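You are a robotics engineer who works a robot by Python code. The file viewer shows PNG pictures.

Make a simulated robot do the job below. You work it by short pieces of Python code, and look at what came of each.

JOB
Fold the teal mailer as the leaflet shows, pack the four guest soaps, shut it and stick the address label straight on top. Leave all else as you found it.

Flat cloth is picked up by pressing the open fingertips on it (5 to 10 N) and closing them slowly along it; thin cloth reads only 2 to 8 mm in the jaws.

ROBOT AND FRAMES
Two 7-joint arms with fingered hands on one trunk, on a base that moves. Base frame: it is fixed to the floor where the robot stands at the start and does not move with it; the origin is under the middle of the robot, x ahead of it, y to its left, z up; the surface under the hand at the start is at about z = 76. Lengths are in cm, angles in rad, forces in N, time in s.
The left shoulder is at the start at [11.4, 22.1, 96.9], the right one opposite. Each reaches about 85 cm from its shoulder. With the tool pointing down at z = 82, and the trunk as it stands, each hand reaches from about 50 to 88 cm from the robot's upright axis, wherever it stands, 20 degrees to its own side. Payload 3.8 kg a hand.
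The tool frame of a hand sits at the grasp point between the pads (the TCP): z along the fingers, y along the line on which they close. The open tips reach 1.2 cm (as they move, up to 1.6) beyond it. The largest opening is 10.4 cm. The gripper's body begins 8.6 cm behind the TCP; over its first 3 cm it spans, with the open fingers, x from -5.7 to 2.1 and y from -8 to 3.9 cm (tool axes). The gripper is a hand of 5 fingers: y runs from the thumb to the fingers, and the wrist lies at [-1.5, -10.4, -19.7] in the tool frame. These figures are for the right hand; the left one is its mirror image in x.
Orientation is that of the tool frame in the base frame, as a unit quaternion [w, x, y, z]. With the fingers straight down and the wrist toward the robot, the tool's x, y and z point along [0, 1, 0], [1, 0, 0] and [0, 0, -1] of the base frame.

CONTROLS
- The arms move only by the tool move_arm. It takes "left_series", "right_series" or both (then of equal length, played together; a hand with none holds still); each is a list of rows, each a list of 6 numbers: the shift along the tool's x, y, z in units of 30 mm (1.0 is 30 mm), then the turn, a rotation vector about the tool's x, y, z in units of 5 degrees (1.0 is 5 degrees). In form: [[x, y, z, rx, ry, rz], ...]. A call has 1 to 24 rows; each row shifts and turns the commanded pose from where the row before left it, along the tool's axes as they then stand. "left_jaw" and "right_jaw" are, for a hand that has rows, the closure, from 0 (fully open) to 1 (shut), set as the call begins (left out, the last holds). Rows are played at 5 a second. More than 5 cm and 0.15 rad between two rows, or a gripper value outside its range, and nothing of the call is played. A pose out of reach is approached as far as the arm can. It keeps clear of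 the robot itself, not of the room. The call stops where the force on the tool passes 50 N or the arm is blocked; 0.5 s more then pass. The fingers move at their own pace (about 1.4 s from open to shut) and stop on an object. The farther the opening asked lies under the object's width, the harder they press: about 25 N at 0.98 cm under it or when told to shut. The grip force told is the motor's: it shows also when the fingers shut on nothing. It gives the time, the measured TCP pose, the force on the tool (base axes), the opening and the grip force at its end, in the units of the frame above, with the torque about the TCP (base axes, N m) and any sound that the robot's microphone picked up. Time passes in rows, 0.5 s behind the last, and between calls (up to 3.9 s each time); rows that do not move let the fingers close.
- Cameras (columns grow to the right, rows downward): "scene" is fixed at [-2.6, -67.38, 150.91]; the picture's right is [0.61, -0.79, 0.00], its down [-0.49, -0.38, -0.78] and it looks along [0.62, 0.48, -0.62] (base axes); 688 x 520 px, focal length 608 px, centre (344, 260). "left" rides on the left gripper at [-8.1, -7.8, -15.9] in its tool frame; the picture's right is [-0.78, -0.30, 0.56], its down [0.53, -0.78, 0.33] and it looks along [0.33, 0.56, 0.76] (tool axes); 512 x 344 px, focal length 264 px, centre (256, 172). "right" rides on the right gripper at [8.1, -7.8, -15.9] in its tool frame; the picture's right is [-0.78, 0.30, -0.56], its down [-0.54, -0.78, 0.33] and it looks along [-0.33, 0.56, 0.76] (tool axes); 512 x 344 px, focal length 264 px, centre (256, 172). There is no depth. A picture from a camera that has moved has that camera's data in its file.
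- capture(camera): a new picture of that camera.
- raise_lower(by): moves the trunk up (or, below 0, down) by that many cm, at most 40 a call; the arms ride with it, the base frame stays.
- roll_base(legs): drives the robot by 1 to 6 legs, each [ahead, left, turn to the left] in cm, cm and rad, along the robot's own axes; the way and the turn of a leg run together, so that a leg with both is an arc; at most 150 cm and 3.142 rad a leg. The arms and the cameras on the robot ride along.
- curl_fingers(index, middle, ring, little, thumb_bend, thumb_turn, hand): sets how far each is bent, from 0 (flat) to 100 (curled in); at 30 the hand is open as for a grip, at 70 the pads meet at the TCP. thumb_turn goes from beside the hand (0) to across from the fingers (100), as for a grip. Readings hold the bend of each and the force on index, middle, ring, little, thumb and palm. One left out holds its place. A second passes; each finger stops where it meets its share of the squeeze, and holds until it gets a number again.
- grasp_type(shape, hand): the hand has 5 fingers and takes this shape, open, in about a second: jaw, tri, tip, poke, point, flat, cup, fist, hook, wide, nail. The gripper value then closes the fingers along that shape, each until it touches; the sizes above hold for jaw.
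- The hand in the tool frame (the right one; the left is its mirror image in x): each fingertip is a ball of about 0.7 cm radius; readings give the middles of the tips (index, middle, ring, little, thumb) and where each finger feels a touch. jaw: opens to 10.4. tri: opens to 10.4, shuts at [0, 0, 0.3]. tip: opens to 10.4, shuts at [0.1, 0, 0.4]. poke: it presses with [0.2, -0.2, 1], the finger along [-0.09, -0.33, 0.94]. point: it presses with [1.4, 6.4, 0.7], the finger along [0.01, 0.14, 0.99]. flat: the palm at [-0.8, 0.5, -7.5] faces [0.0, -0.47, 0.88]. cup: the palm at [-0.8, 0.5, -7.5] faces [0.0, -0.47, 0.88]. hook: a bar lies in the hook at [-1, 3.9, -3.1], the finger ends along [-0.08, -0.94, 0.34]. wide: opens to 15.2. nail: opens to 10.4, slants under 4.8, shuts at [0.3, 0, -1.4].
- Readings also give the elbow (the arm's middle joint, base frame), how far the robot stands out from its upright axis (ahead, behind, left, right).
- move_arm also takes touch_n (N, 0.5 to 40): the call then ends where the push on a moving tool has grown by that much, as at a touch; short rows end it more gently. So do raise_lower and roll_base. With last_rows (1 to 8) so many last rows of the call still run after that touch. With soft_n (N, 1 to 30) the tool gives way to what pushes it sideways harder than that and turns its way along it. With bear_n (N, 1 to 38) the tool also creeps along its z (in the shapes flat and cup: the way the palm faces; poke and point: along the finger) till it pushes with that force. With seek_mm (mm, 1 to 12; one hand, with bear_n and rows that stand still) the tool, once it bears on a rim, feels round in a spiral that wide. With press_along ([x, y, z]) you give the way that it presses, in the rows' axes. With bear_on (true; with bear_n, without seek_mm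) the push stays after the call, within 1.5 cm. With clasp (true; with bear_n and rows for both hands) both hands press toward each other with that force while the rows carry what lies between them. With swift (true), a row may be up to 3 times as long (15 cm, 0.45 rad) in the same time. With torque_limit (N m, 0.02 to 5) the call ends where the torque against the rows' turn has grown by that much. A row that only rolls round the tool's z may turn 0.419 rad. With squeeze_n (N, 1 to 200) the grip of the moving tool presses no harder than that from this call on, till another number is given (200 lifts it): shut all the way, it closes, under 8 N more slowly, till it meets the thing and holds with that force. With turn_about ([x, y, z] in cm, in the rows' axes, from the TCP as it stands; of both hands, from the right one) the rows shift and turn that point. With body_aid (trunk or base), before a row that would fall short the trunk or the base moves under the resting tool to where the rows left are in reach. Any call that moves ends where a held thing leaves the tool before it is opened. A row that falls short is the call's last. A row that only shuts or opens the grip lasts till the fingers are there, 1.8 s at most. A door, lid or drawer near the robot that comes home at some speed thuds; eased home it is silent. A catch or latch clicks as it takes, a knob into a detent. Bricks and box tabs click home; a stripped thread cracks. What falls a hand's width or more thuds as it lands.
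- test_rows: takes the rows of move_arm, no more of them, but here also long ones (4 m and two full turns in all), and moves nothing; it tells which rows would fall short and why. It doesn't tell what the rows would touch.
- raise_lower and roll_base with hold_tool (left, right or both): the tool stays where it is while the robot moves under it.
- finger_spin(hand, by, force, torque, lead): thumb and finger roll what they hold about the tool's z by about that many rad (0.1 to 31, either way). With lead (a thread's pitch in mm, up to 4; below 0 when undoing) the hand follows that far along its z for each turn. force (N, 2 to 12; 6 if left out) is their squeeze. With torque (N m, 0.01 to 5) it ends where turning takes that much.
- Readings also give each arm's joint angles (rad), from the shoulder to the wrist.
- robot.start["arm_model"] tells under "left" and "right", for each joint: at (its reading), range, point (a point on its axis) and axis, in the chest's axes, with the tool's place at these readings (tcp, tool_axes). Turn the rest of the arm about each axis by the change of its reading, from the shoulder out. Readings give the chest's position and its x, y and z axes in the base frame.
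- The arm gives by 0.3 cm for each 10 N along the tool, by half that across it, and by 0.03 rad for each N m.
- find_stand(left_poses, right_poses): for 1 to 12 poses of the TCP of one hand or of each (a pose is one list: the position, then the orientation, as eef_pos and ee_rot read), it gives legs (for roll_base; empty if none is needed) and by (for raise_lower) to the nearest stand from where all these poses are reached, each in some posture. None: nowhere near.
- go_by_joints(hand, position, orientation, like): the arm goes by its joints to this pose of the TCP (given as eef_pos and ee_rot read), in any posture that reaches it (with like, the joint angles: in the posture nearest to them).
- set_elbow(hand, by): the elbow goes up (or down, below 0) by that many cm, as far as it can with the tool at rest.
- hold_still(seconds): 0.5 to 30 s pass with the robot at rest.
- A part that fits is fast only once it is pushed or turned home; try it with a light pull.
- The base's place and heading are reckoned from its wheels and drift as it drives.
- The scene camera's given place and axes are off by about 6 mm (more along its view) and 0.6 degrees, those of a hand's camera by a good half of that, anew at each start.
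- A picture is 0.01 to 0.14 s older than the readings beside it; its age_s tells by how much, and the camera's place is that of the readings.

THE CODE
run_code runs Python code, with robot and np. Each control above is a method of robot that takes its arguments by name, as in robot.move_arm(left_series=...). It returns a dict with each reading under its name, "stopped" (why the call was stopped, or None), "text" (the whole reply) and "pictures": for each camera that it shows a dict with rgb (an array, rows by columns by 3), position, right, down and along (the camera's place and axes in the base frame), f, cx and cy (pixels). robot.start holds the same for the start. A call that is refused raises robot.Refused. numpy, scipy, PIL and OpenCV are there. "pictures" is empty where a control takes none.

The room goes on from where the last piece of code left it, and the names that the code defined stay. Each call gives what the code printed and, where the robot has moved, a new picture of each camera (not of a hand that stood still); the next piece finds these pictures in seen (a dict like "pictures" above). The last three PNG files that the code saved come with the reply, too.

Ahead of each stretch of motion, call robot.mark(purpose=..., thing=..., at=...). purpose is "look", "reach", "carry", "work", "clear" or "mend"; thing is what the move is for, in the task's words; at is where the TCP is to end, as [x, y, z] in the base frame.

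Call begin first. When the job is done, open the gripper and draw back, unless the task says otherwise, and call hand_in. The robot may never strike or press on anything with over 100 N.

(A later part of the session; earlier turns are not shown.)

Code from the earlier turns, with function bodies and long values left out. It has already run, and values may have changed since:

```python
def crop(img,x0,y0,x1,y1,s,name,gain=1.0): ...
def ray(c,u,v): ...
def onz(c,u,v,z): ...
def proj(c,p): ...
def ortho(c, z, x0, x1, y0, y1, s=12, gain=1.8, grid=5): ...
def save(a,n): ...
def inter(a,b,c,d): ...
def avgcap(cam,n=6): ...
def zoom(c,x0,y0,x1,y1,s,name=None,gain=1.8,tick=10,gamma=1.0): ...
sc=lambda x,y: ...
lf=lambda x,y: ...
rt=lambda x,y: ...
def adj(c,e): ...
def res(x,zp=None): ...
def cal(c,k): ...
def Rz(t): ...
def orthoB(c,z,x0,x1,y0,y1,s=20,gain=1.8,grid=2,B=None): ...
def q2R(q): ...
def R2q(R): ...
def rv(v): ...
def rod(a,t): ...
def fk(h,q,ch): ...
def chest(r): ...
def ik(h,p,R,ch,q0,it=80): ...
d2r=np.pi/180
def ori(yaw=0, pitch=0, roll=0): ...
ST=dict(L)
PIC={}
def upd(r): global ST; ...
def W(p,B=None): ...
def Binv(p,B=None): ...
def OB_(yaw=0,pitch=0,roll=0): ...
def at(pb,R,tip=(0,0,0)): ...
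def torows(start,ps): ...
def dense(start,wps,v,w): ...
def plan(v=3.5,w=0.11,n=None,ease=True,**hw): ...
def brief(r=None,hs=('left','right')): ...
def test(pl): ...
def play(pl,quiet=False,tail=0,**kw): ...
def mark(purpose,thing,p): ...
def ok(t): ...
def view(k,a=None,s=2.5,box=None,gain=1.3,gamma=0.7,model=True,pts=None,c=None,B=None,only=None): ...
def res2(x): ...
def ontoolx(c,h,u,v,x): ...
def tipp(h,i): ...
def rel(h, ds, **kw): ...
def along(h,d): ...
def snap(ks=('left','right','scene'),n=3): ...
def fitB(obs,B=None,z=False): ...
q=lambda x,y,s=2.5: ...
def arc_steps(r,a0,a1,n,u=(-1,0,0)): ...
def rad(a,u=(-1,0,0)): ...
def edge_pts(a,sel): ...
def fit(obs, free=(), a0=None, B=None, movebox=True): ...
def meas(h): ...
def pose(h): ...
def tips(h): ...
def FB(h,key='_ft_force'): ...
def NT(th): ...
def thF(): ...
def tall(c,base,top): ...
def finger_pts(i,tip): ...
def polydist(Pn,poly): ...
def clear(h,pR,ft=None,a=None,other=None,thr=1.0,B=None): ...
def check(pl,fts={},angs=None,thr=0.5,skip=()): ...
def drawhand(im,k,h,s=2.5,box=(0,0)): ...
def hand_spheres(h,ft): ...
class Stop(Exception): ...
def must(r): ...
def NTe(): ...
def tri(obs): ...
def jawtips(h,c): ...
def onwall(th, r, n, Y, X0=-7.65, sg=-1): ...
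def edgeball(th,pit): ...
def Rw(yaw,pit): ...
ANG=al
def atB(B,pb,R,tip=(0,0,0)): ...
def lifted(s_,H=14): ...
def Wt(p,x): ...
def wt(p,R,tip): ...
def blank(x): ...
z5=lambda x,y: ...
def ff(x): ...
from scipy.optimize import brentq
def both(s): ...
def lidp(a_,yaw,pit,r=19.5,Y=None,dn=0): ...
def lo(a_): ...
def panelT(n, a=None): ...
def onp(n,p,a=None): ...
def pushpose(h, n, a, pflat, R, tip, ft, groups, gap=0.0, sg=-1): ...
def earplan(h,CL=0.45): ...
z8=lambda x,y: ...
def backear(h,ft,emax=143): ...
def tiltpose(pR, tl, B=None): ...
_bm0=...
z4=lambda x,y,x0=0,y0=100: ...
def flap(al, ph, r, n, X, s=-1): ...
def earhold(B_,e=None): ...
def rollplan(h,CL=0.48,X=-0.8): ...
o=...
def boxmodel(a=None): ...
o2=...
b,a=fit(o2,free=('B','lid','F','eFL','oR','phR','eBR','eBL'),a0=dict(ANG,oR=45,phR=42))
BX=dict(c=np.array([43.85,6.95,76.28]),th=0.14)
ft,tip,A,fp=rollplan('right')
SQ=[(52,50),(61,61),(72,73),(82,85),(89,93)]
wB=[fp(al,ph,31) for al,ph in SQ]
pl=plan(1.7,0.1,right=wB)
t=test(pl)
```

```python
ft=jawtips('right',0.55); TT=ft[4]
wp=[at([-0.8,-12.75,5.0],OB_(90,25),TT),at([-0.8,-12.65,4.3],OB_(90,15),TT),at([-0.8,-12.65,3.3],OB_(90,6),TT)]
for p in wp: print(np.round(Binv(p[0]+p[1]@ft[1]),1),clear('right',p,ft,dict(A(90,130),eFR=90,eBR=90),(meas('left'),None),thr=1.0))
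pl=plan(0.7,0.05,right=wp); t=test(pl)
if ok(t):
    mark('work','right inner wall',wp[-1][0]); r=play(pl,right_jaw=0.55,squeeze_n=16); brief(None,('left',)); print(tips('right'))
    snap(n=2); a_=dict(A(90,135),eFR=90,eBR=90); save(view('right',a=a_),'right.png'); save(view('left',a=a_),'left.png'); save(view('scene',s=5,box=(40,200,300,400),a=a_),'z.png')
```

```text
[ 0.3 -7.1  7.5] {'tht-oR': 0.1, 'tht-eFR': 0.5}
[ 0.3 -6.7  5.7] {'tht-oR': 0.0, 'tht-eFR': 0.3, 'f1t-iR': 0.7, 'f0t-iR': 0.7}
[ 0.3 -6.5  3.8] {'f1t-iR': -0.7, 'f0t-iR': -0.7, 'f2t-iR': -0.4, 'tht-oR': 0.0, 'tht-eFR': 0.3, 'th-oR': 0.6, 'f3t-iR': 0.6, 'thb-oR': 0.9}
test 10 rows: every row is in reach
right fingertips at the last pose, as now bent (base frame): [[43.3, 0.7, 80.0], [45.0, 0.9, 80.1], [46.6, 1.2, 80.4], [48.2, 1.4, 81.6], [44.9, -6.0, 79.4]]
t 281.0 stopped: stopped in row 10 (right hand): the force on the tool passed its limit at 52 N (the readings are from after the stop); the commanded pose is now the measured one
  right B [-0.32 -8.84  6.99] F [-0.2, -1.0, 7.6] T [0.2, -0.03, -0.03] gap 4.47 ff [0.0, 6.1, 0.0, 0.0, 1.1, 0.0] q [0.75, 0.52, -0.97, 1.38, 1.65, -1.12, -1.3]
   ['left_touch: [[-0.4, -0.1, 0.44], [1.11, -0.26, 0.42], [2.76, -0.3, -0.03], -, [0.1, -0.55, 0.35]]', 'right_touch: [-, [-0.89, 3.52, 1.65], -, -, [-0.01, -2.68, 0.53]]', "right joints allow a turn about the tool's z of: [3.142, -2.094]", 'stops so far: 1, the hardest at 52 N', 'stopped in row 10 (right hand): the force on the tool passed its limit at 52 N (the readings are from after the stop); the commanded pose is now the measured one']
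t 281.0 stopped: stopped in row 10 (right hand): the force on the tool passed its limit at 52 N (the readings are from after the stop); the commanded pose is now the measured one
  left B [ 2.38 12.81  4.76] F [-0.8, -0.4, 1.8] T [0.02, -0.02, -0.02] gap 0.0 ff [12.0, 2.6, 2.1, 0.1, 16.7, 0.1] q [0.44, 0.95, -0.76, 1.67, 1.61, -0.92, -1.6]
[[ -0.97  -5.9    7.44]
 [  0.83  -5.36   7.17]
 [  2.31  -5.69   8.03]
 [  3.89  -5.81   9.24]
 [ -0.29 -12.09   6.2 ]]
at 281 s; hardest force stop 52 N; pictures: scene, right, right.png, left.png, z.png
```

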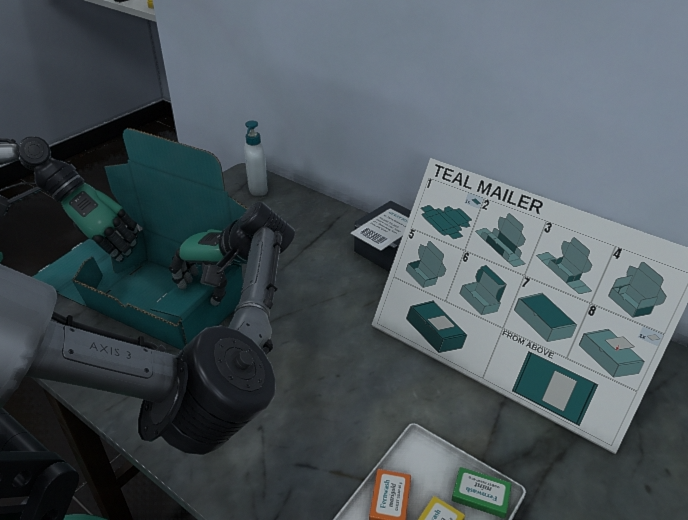

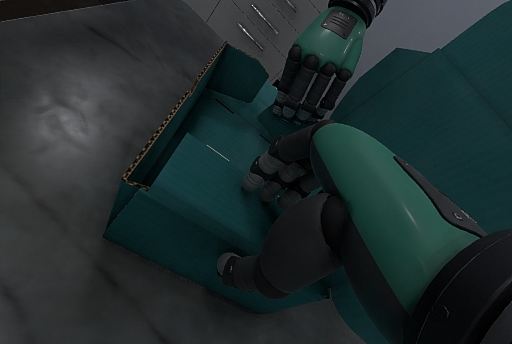

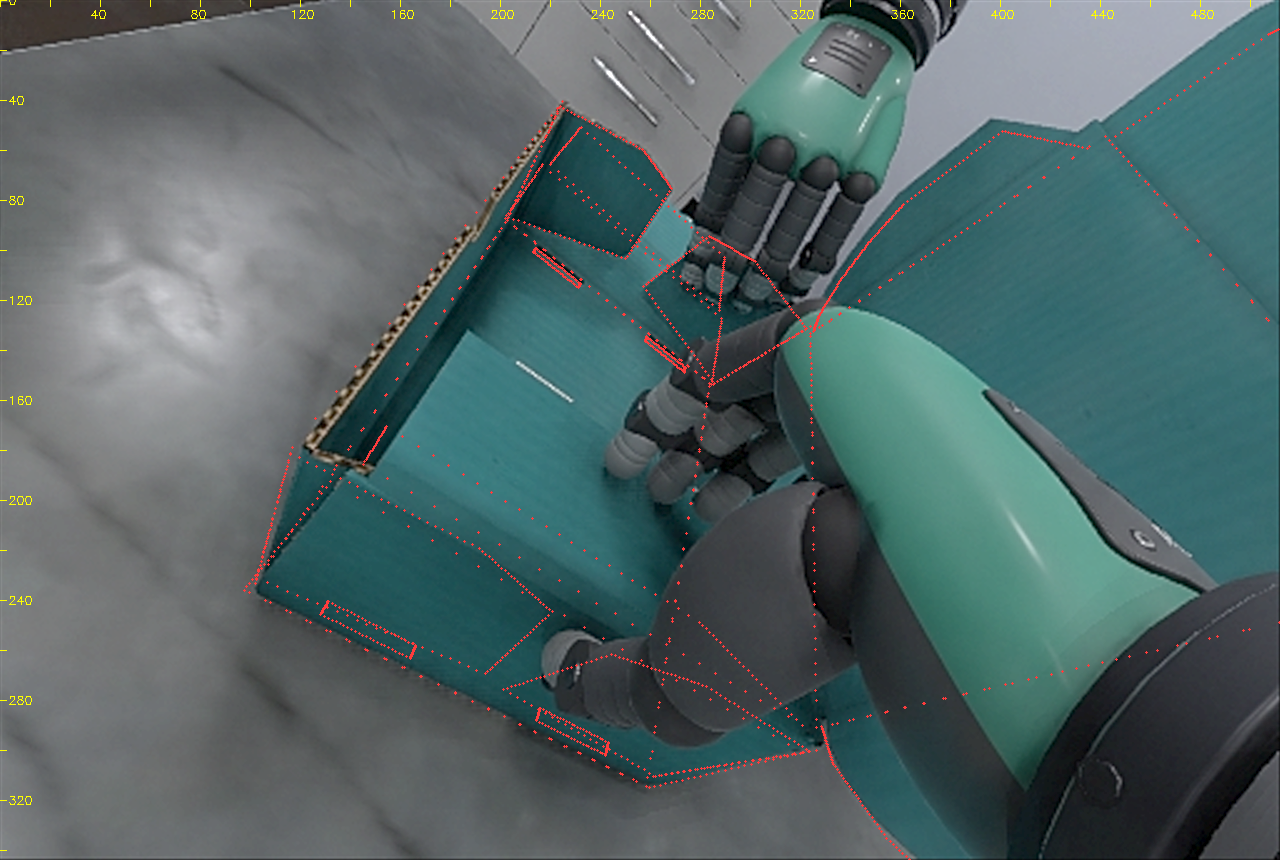

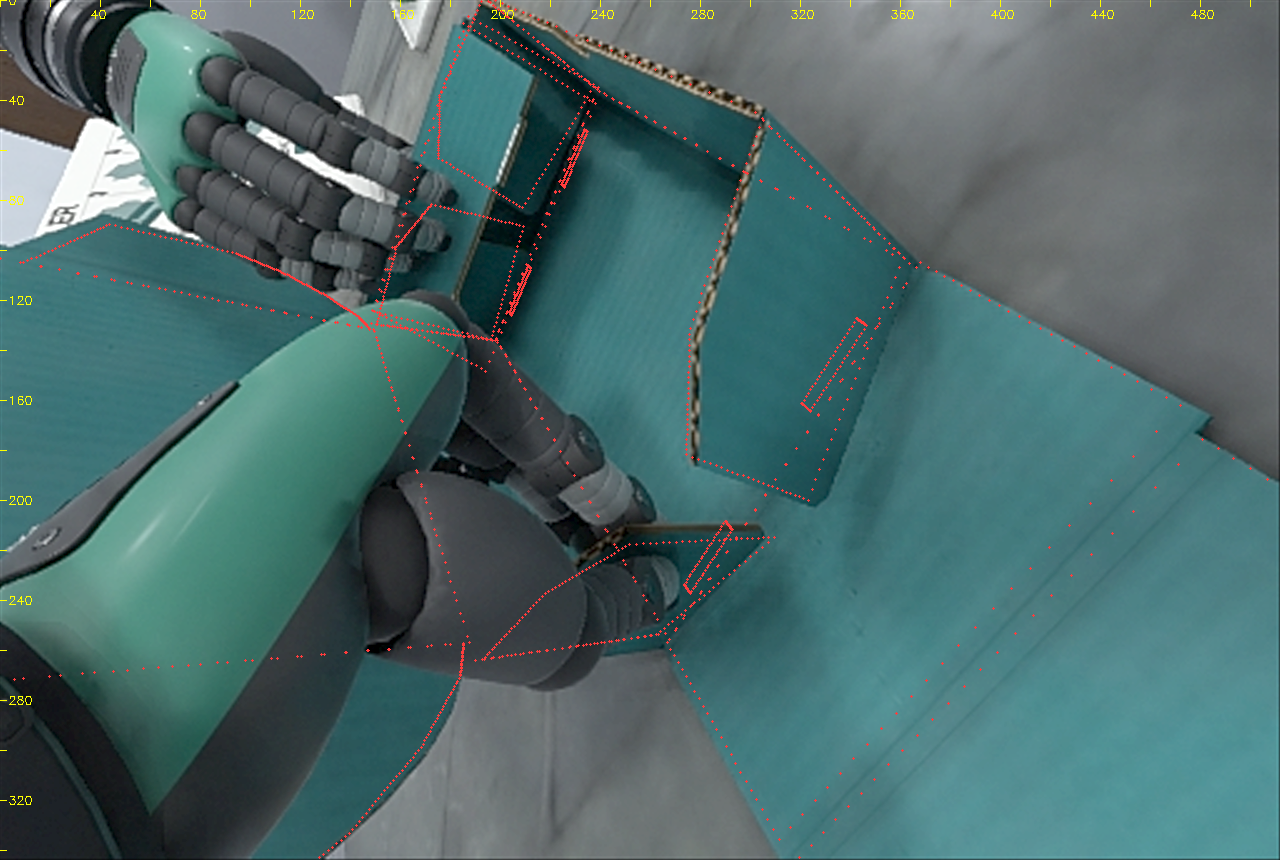

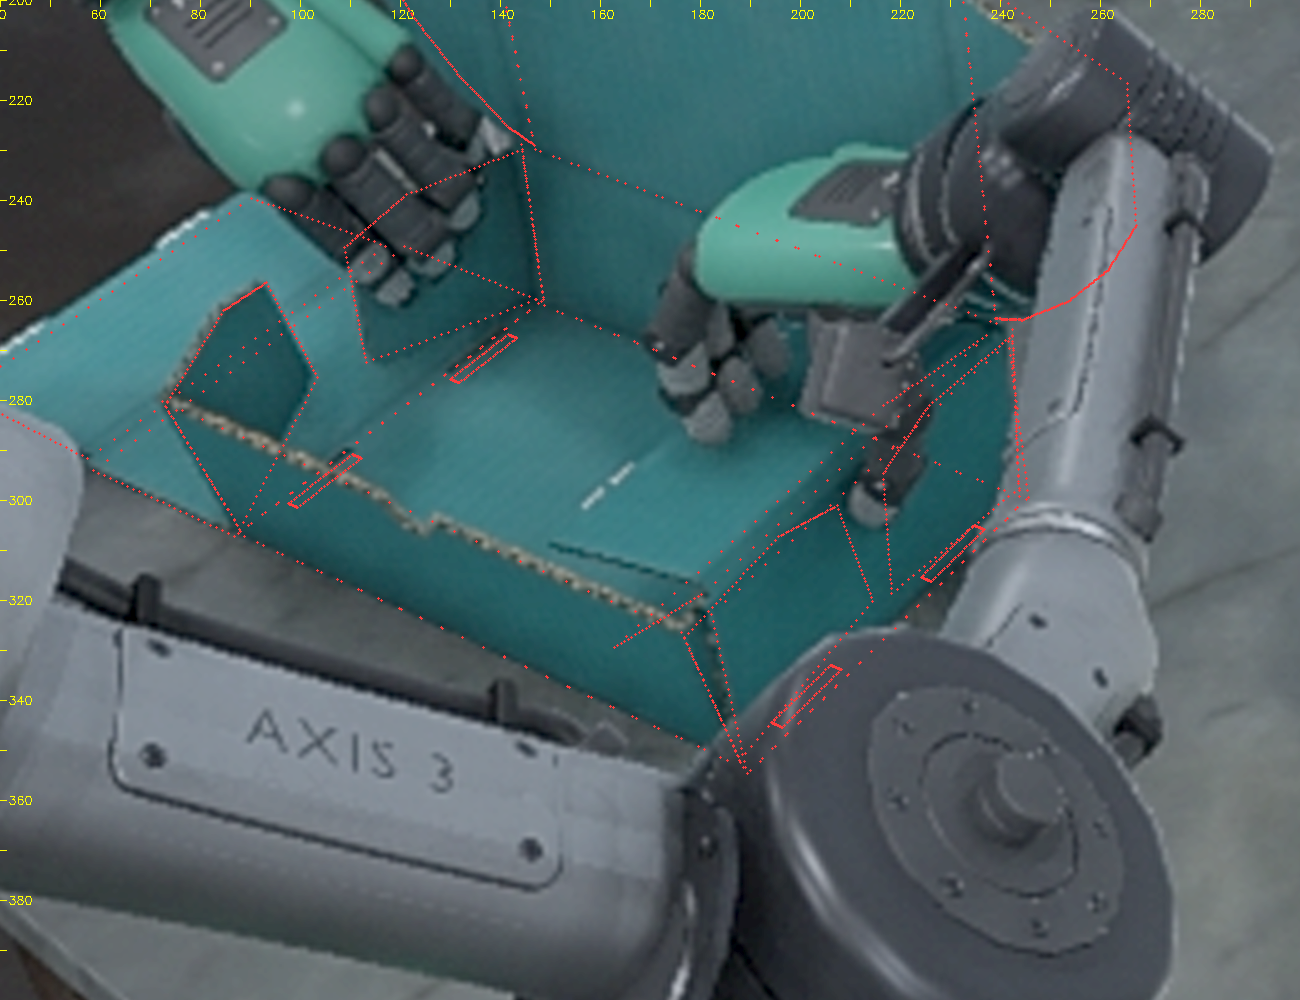

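```python
snap(n=6)
save(zoom(PIC['right'],95,110,275,260,7,None,1.6,10,0.6),'a.png'); save(zoom(PIC['left'],140,0,260,150,8,None,2.0,10,0.5),'b.png'); save(zoom(PIC['right'],280,240,380,330,9,None,1.8,10,0.55),'c.png')
```

```text
at 281 s; pictures: a.png, b.png, c.png
```

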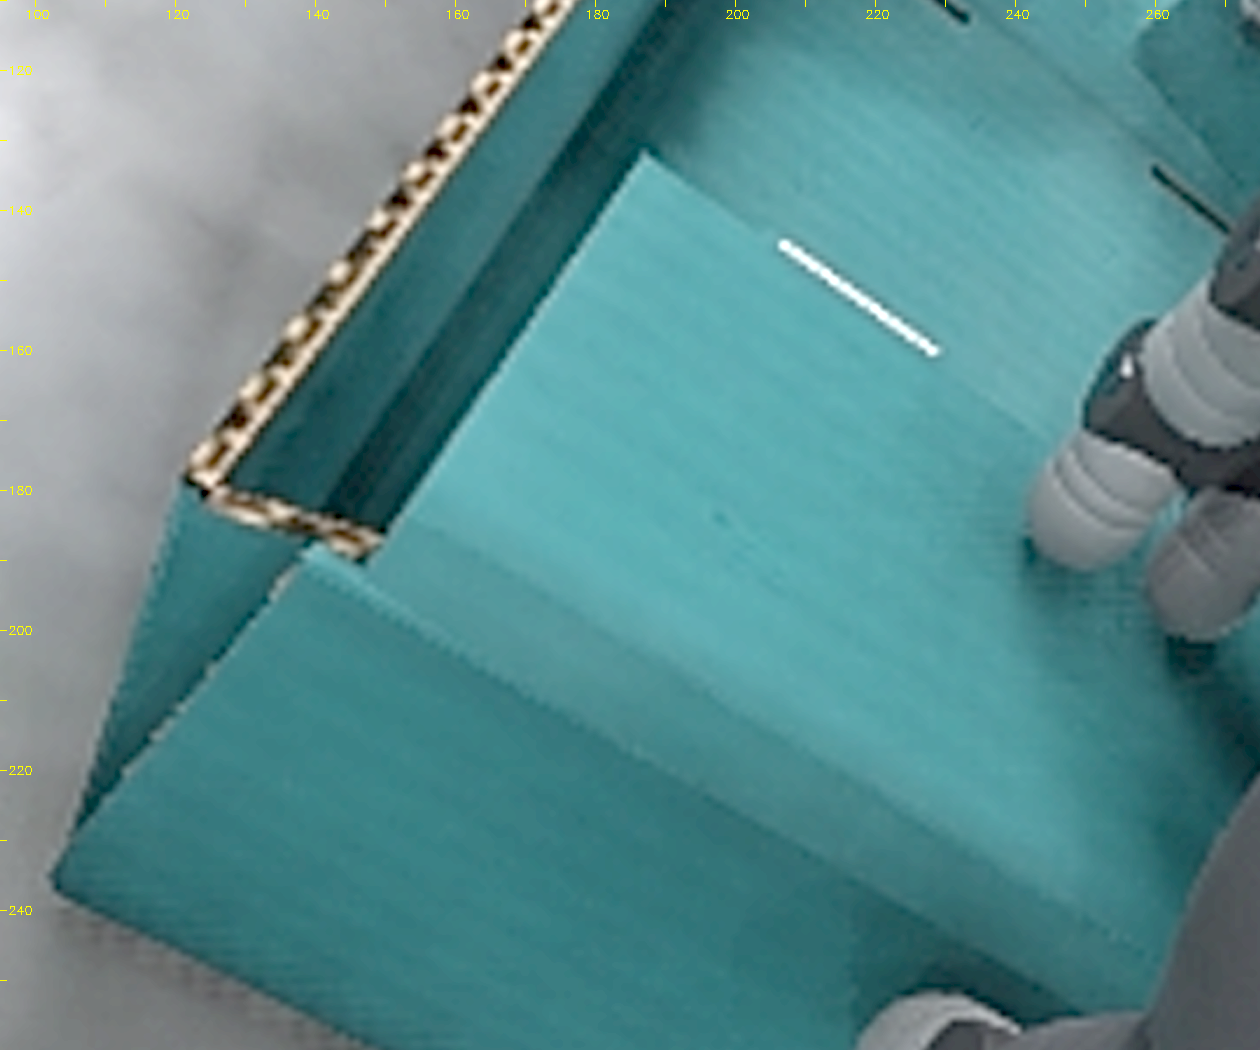

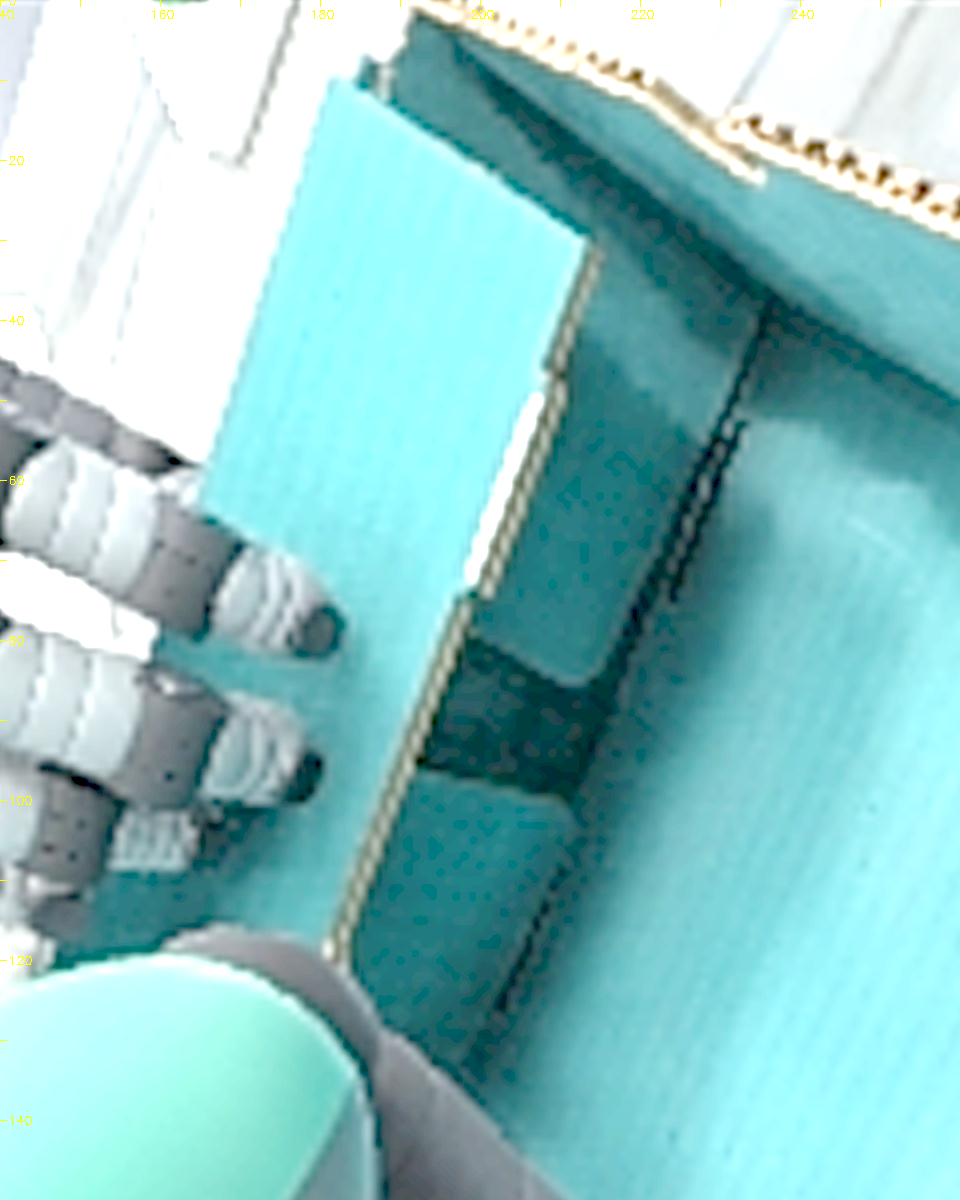

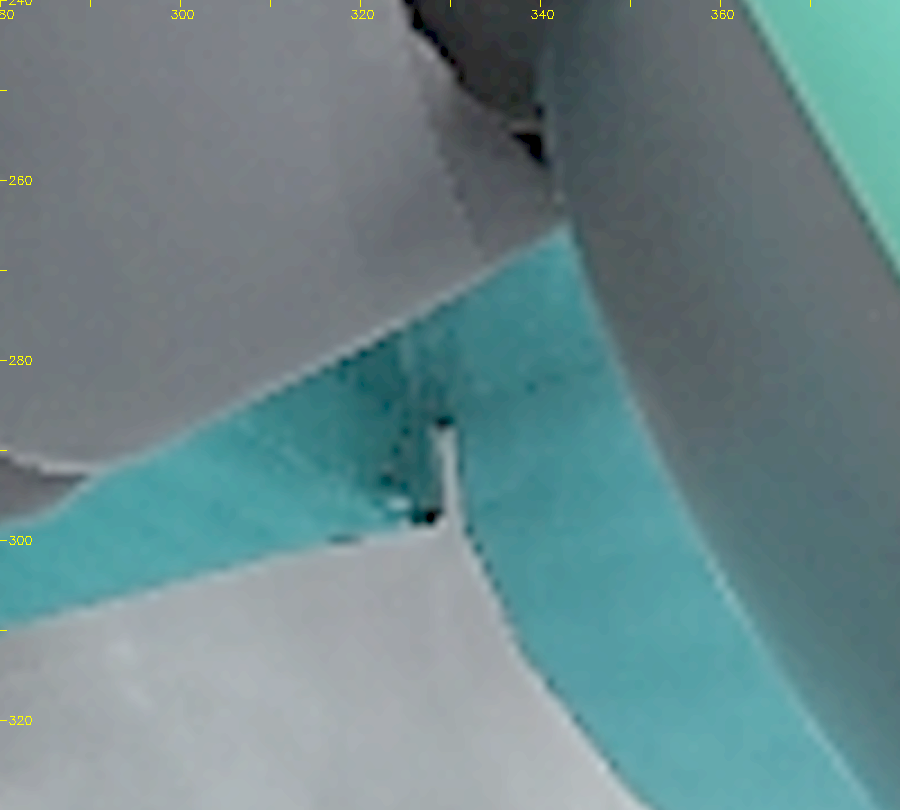

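```python
za=lambda x,y:(95+x/7,110+y/7); zb=lambda x,y:(140+x/8,y/8)
R_,L_=PIC['right'],PIC['left']
for n,ur,ul in [('inner free corner',za(645,150),zb(590,238)),('inner crease corner',za(400,520),zb(330,76)),('outer top corner',za(308,546),zb(362,52)),('front wall top',za(195,470),zb(420,5)),('tab a',za(780,242),zb(540,392)),('tab b',za(938,353),zb(470,588))]:
    p=tri([(R_,ur),(L_,ul)]); print(n,np.round(Binv(p),2),np.round(proj(R_,p)-ur,1),np.round(proj(L_,p)-ul,1))
def onplane(c,uv,ax,val):
    o_=Binv(c['position']); d=ray(c,*uv)@Rz(BX['th']); return o_+d*(val-o_[ax])/d[ax]
print('bottom corner',onplane(R_,za(52,887),2,-0.15))
for n,uv,X_ in [('outer top',za(308,546),-7.8),('crease',za(400,520),-7.45),('free',za(645,150),-7.15),('strip start',za(368,566),-7.45)]: print(n,np.round(onplane(R_,uv,0,X_+0.0),2))
for Y_ in (-11.5,-11.2): print('ear edge',np.round(onplane(R_,za(215,498),1,Y_),2),np.round(onplane(R_,za(380,548),1,Y_),2))
for Y_ in (-11.3,): print('ear tips',np.round(onplane(L_,zb(598,688),1,Y_),2),np.round(onplane(L_,zb(575,800),1,Y_),2),np.round(onplane(L_,zb(470,635),1,Y_),2),np.round(onplane(L_,zb(420,768),1,Y_),2))
```

```text
inner free corner [-7.03 -4.    6.28] [-0.9 -0.6] [-0.4  0.8]
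inner crease corner [ -7.21 -11.12   7.97] [-0.3 -0.2] [-0.1  0.2]
outer top corner [ -7.68 -11.5    7.57] [-0.5 -0.3] [-0.1  0.3]
front wall top [ -8.64 -11.13   7.11] [0.5 0.3] [ 0.1 -0.3]
tab a [-5.16 -3.9   6.25] [-0.8 -0.4] [-0.4  0.6]
tab b [-2.7  -3.8   6.22] [0.4 0.1] [ 0.3 -0.3]
bottom corner [ -7.48 -11.64  -0.15]
outer top [ -7.8  -13.45  10.6 ]
crease [ -7.45 -13.17  10.93]
free [-7.15 -6.36  8.45]
strip start [ -7.45 -13.46  10.77]
ear edge [ -8.42 -11.5    7.49] [ -7.22 -11.5    8.06]
ear edge [ -8.42 -11.2    7.02] [ -7.18 -11.2    7.6 ]
ear tips [ -0.46 -11.3    0.72] [  1.56 -11.3    0.33] [ -0.53 -11.3    3.2 ] [  1.9 -11.3   3.2]
at 281 s; pictures: none, as the robot has not moved
```

```python
BX=dict(c=W([0.22,0.3,0]),th=0.14); print(BX,tips('right'))
p0,R0=pose('right'); pb=Binv(meas('right')[0])
l1=tiltpose(pose('left'),-3.0)
pl=plan(0.4,0.05,right=[(W(pb+[-0.2,-0.35,0.8]),OB_(90,14)),(W(pb+[-0.3,-0.95,0.9]),OB_(90,17))],left=[l1])
mark('mend','right inner wall',pl['right'][-1][0]); r=play(pl); print(tips('right'))
snap(n=4); a_=dict(A(88,92),eFR=89,eBR=89,B=87); save(view('right',a=a_),'right.png'); save(view('left',a=a_,s=8,box=(140,0,260,150),gain=1.8,gamma=0.55),'left.png')
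```

```text
{'c': array([44.03,  7.28, 76.28]), 'th': 0.14} [[ -1.19  -6.2    7.44]
 [  0.61  -5.66   7.17]
 [  2.09  -5.99   8.03]
 [  3.67  -6.11   9.24]
 [ -0.51 -12.39   6.2 ]]
t 283.4 stopped: None
  right B [ -0.84 -10.25   7.94] F [1.1, -1.0, 1.8] T [0.02, 0.06, -0.04] gap 4.12 ff [1.1, 0.0, 0.0, 0.0, 0.6, 0.0] q [0.72, 0.54, -0.92, 1.37, 1.73, -1.15, -1.34]
  left B [ 1.99 12.5   4.41] F [-1.2, -0.8, 1.0] T [0.04, -0.02, 0.0] gap 0.0 ff [11.8, 2.7, 2.2, 0.0, 16.7, 0.1] q [0.41, 0.97, -0.76, 1.7, 1.59, -0.85, -1.62]
   ['left_touch: [[-0.4, -0.09, 0.45], [1.12, -0.17, 0.36], [2.65, -0.27, 0.03], -, [0.08, -0.46, 0.32]]', 'right_touch: [[0.99, 2.78, 1.13], -, -, -, [-0.07, -2.2, 0.51]]', "left joints allow a turn about the tool's z of: [3.316, -1.745]", "right joints allow a turn about the tool's z of: [2.967, -1.92]", 'stops so far: 1, the hardest at 52 N']
[[ -1.43  -7.48   8.37]
 [  0.19  -7.4    8.32]
 [  1.9   -8.07   8.61]
 [  3.44  -8.15   9.75]
 [ -0.72 -12.81   6.87]]
at 283 s; pictures: scene, right, left, right.png, left.png
```

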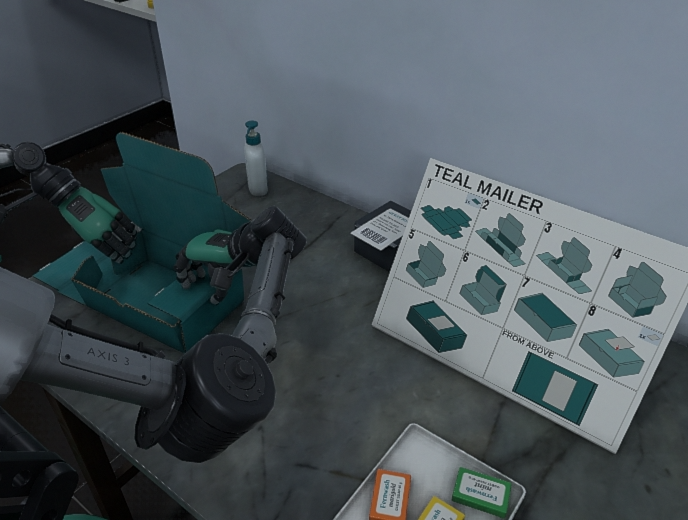

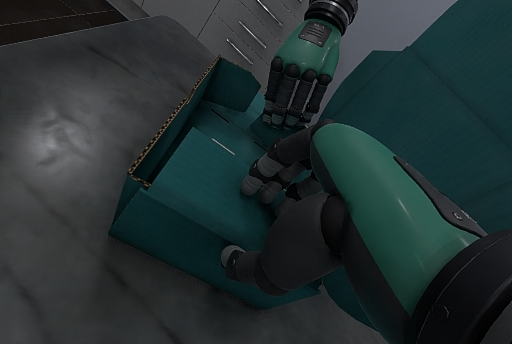

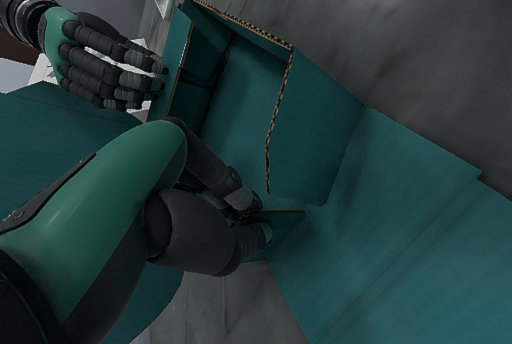

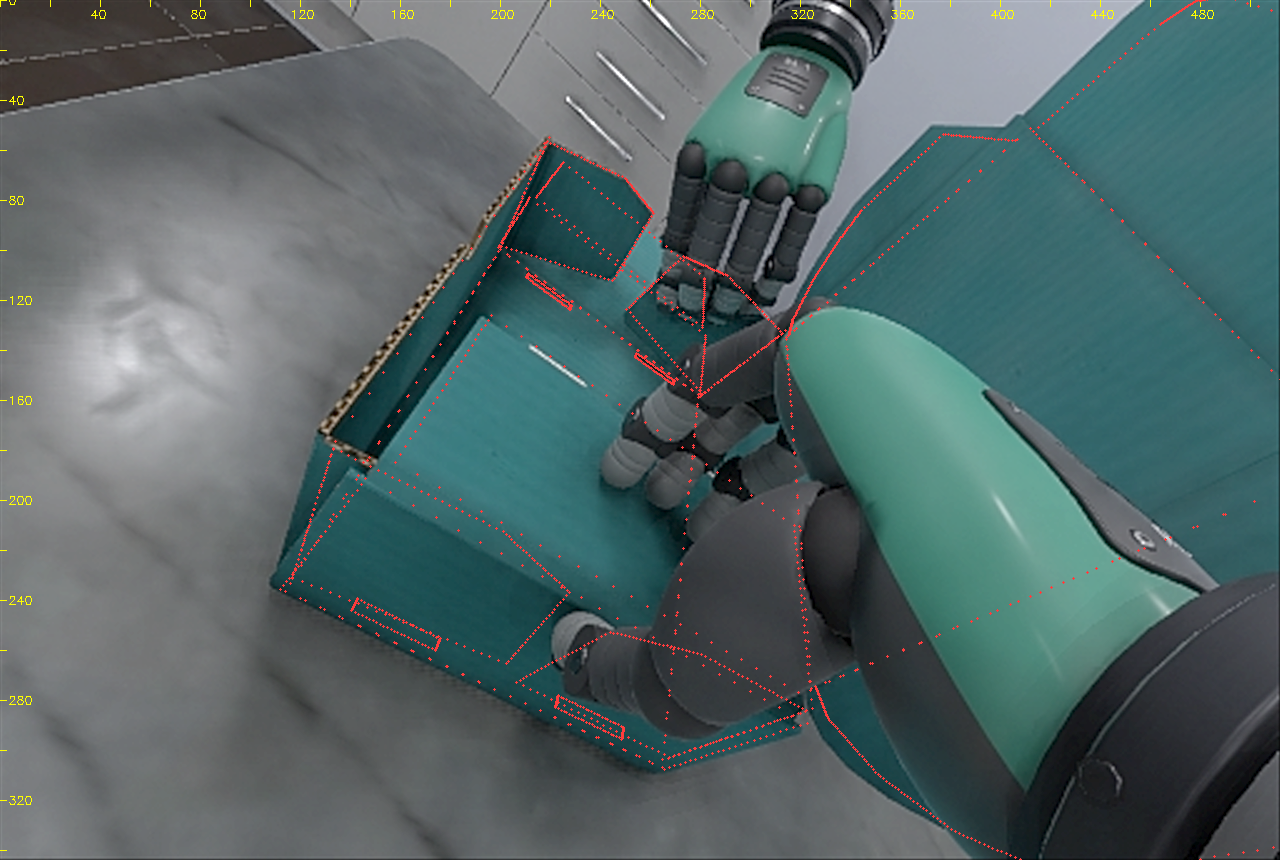

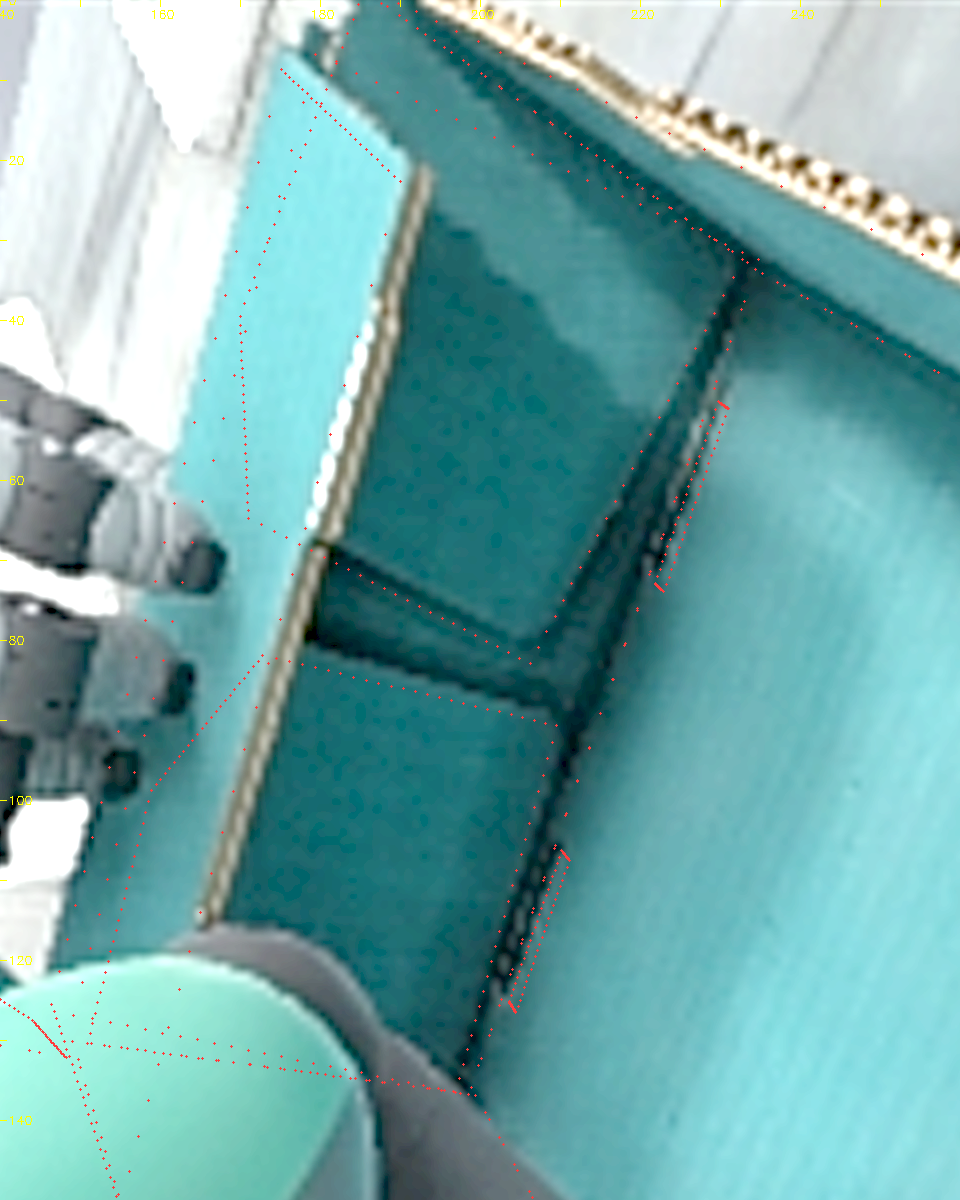

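```python
ft=np.array(ST['right_fingertips']); print(ft,ST['right_bend']); TF=np.array([0,(ft[0,1]+ft[1,1])/2,(ft[0,2]+ft[1,2])/2]); TT=ft[4]
def arcpose(ph,r,Yth,s=-1,X=-0.7,TF=TF,TT=TT,al=89):
    f=flap(al,ph,r,0.88,X,s)+[0,0,0.1]
    g=lambda pit:abs(Binv(at(f,OB_(-90*s,pit),TF)[0]+OB_(-90*s,pit)@TT)[1])-Yth
    pit=brentq(g,3,60) if g(3)>0 else 3
    return at(f,OB_(-90*s,pit),TF),pit,f
wp=[]
for ph,r_ in[(102,3.65),(112,3.6),(124,3.6),(136,3.6)]:
    p,pit,f=arcpose(ph,r_,12.85); wp.append(p); print(ph,round(pit,1),np.round(f,2),np.round(Binv(p[0]+p[1]@TT),2))
pl=plan(0.45,0.04,right=wp); t=test(pl)
if ok(t):
    mark('work','right inner wall',wp[-1][0]); r=play(pl,touch_n=11); print(tips('right'))
    snap(n=3); a_=dict(A(89,134),eFR=89,eBR=89,B=87); save(view('right',a=a_),'right.png'); save(view('left',a=a_,s=8,box=(140,0,260,150),gain=1.8,gamma=0.55),'left.png')
```

```text
[[ 0.59  2.78  0.36]
 [-1.03  2.84  0.43]
 [-2.74  2.28 -0.03]
 [-4.28  2.53 -1.15]
 [-0.13 -2.76  0.31]] [55.0, 53.0, 58.0, 58.0, 55.0, 100.0]
102 21.6 [-0.7  -7.64  8.02] [ -0.57 -12.85   6.04]
112 22.7 [-0.7  -7.68  7.33] [ -0.57 -12.85   5.26]
124 26.2 [-0.7  -7.82  6.52] [ -0.57 -12.85   4.13]
136 32.7 [-0.7  -8.12  5.75] [ -0.57 -12.85   2.81]
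test 10 rows: every row is in reach
right fingertips at the last pose, as now bent (base frame): [[43.9, -1.1, 81.9], [45.5, -0.7, 82.0], [47.2, -1.2, 82.1], [48.9, -1.4, 83.2], [45.2, -5.6, 79.1]]
t 285.9 stopped: None
  right B [ -0.83 -10.53   4.55] F [-1.1, 1.5, 3.9] T [0.08, 0.02, 0.01] gap 4.91 ff [1.2, 2.2, 0.0, 0.0, 0.0, 0.0] q [0.63, 0.42, -0.78, 1.05, 1.97, -1.27, -1.73]
   ['left_touch: [[-0.6, -0.06, 0.38], [1.07, -0.15, 0.43], [2.86, -0.22, -0.07], -, [-0.03, -0.46, 0.3]]', 'right_touch: [[0.59, 2.8, 0.69], [-1.1, 2.76, 0.56], -, -, -]', "right joints allow a turn about the tool's z of: [0.873, -1.396]", 'stops so far: 1, the hardest at 52 N']
[[ -1.46  -7.48   6.11]
 [  0.18  -7.57   6.07]
 [  1.76  -7.81   6.4 ]
 [  3.49  -8.37   7.38]
 [ -0.84 -13.11   2.67]]
at 286 s; pictures: scene, right, right.png, left.png
```

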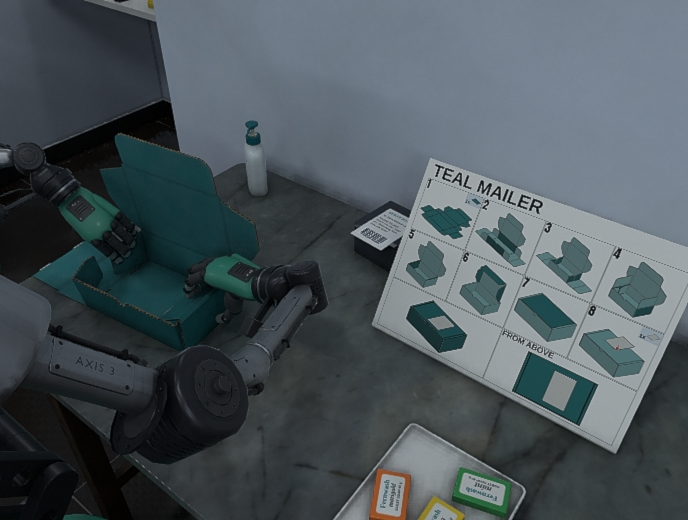

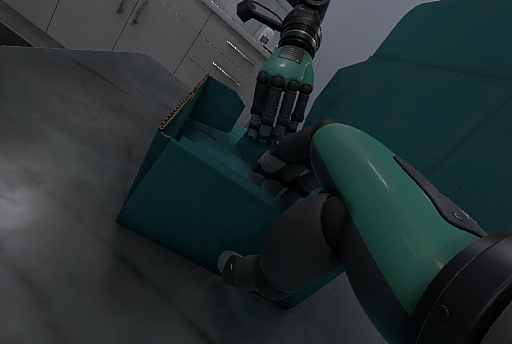

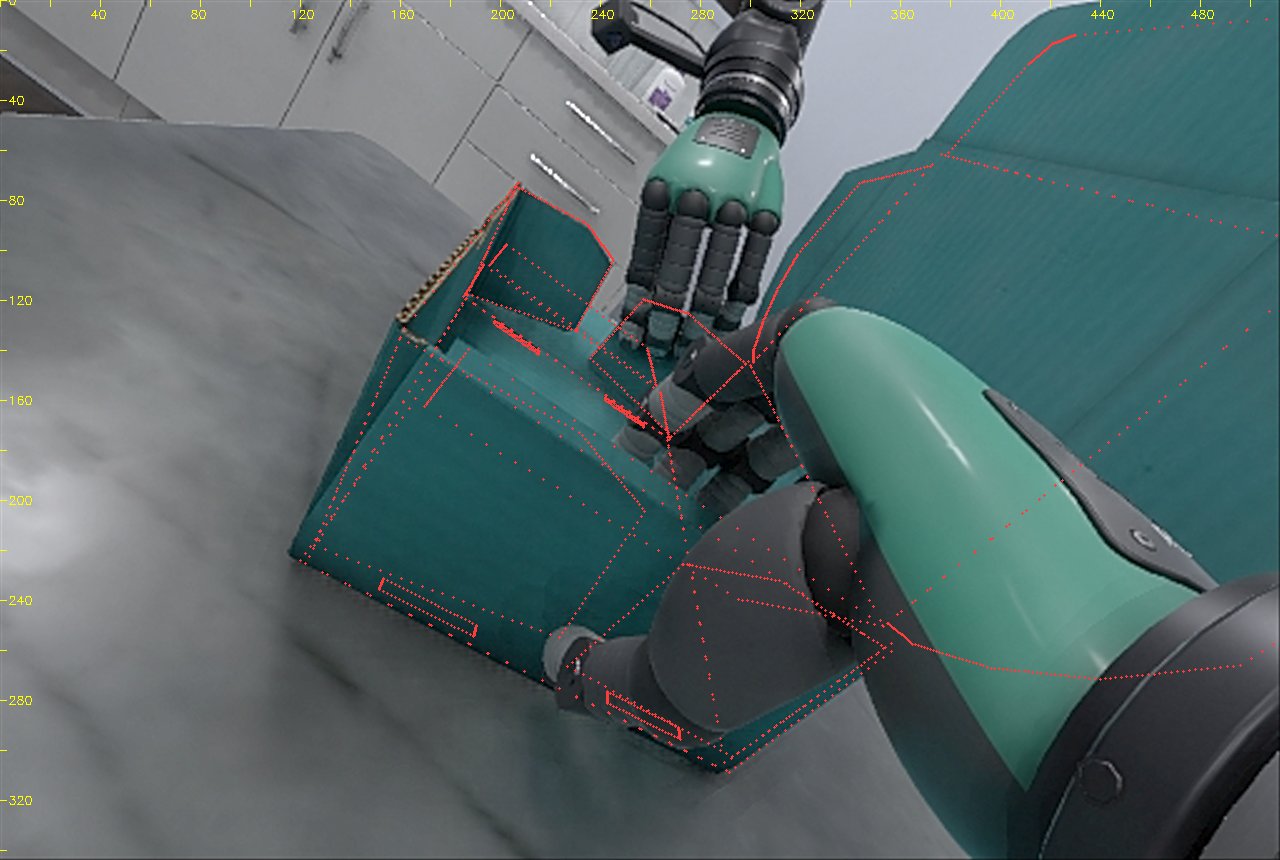

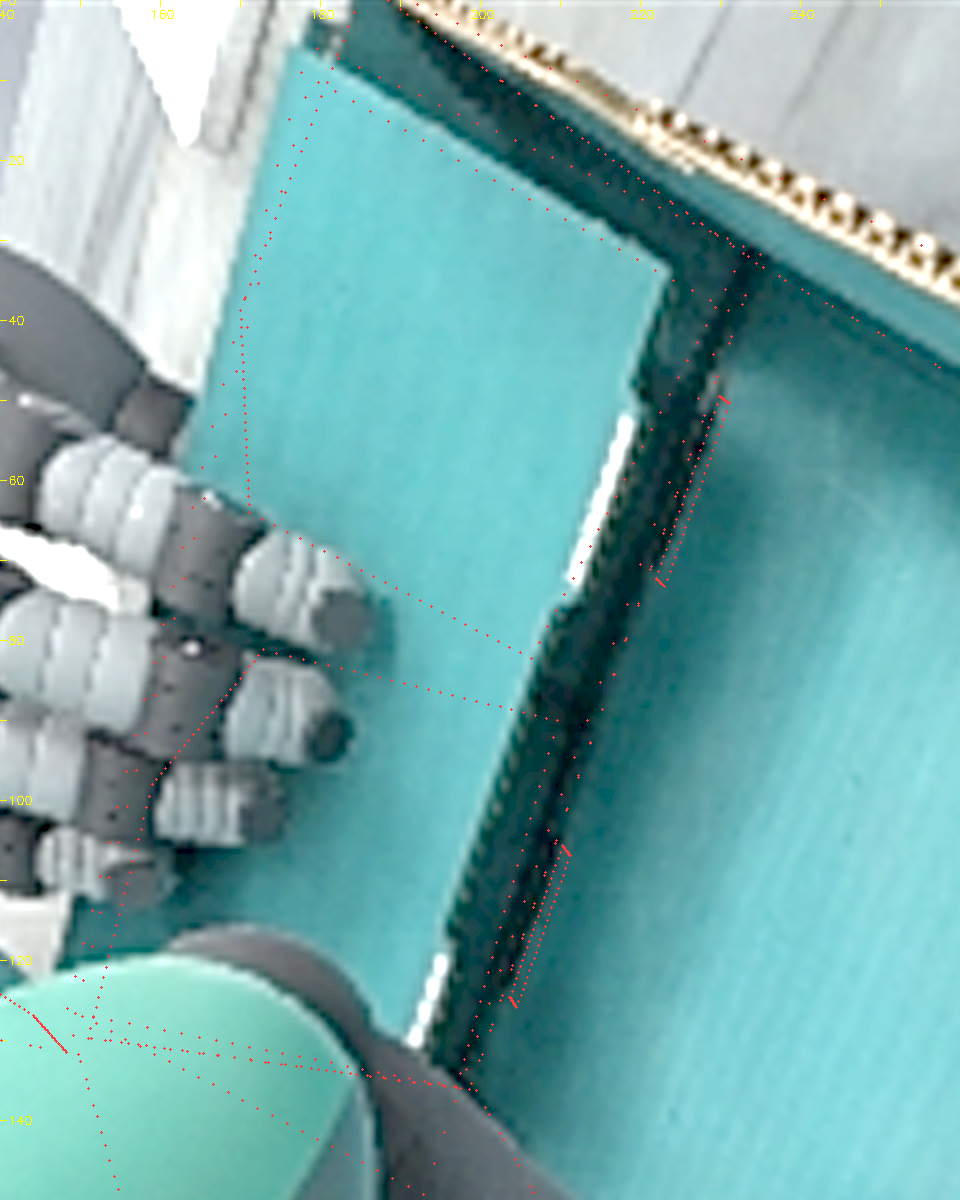

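```python
wp=[at([-0.7,-10.75,3.9],OB_(90,22)),at([-0.7,-11.2,3.3],OB_(90,10)),at([-0.7,-11.5,3.0],OB_(90,3))]
pl=plan(0.4,0.05,right=wp); t=test(pl)
if ok(t):
    mark('work','right inner wall',wp[-1][0]); r=play(pl,right_jaw=1.0,squeeze_n=14,touch_n=16,tail=3); print(tips('right'),ST['right_fingertips']); print(r['text'][-400:])
    snap(n=3); a_=dict(A(90,180),eFR=90,eBR=90,B=87); save(view('right',a=a_),'right.png'); save(view('left',a=a_,s=8,box=(140,0,260,150),gain=1.8,gamma=0.55),'left.png')
```

```text
test 12 rows: every row is in reach
right fingertips at the last pose, as now bent (base frame): [[44.0, -1.3, 79.0], [45.8, -1.0, 78.9], [47.3, -0.9, 79.4], [48.9, -0.6, 80.6], [45.5, -7.5, 78.8]]
t 289.3 stopped: None
  right B [ -0.66 -11.41   3.18] F [-0.8, 3.3, 6.6] T [0.2, -0.01, 0.07] gap 3.12 ff [7.1, 3.6, 2.0, 0.1, 7.5, 0.1] q [0.78, 0.5, -1.05, 1.32, 1.54, -1.12, -1.25]
   ['left_mean force: [0.88, 0.47, 0.75]', 'left_touch: [[-0.59, -0.06, 0.41], [1.09, -0.23, 0.4], [2.77, -0.32, 0.03], -, [0.03, -0.54, 0.3]]', 'right_mean force: [-0.85, 2.29, 6.32]', 'right_touch: [[0.59, 2.42, 0.46], [-1.01, 2.32, 0.52], [-2.64, 2.2, 0.23], -, [-0.01, -0.36, 0.16]]', "right joints allow a turn about the tool's z of: [3.316, -1.92]", 'stops so far: 1, the hardest at 52 N']
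[[ -1.29  -8.53   3.12]
 [  0.4   -8.5    3.23]
 [  2.01  -8.65   3.59]
 [  3.66  -8.8    4.67]
 [ -0.84 -12.37   3.22]] [[0.62, 2.81, 0.43], [-1.07, 2.85, 0.33], [-2.68, 2.72, -0.03], [-4.33, 2.64, -1.12], [0.17, -1.01, 0.08]]
1, -1.246]
right_elbow: [21.55, -33.85, 105.14]
right joints allow a turn about the tool's z of: [3.316, -1.92]
trunk travel left (down, up): [-31.5, 14.1]
robot x, y, heading: [0.07, 0.06, -0.001]
stands out: [53.3, 31.6, 52.8, 41.7]
chest position: [-1.44, 0.14, 124.49]
chest axes: [[0.9986, 0.0001, -0.0535], [-0.0001, 1.0, -0.0004], [0.0535, 0.0004, 0.9986]]
stops so far: 1, the hardest at 52 N
at 289 s; pictures: scene, right, right.png, left.png
```

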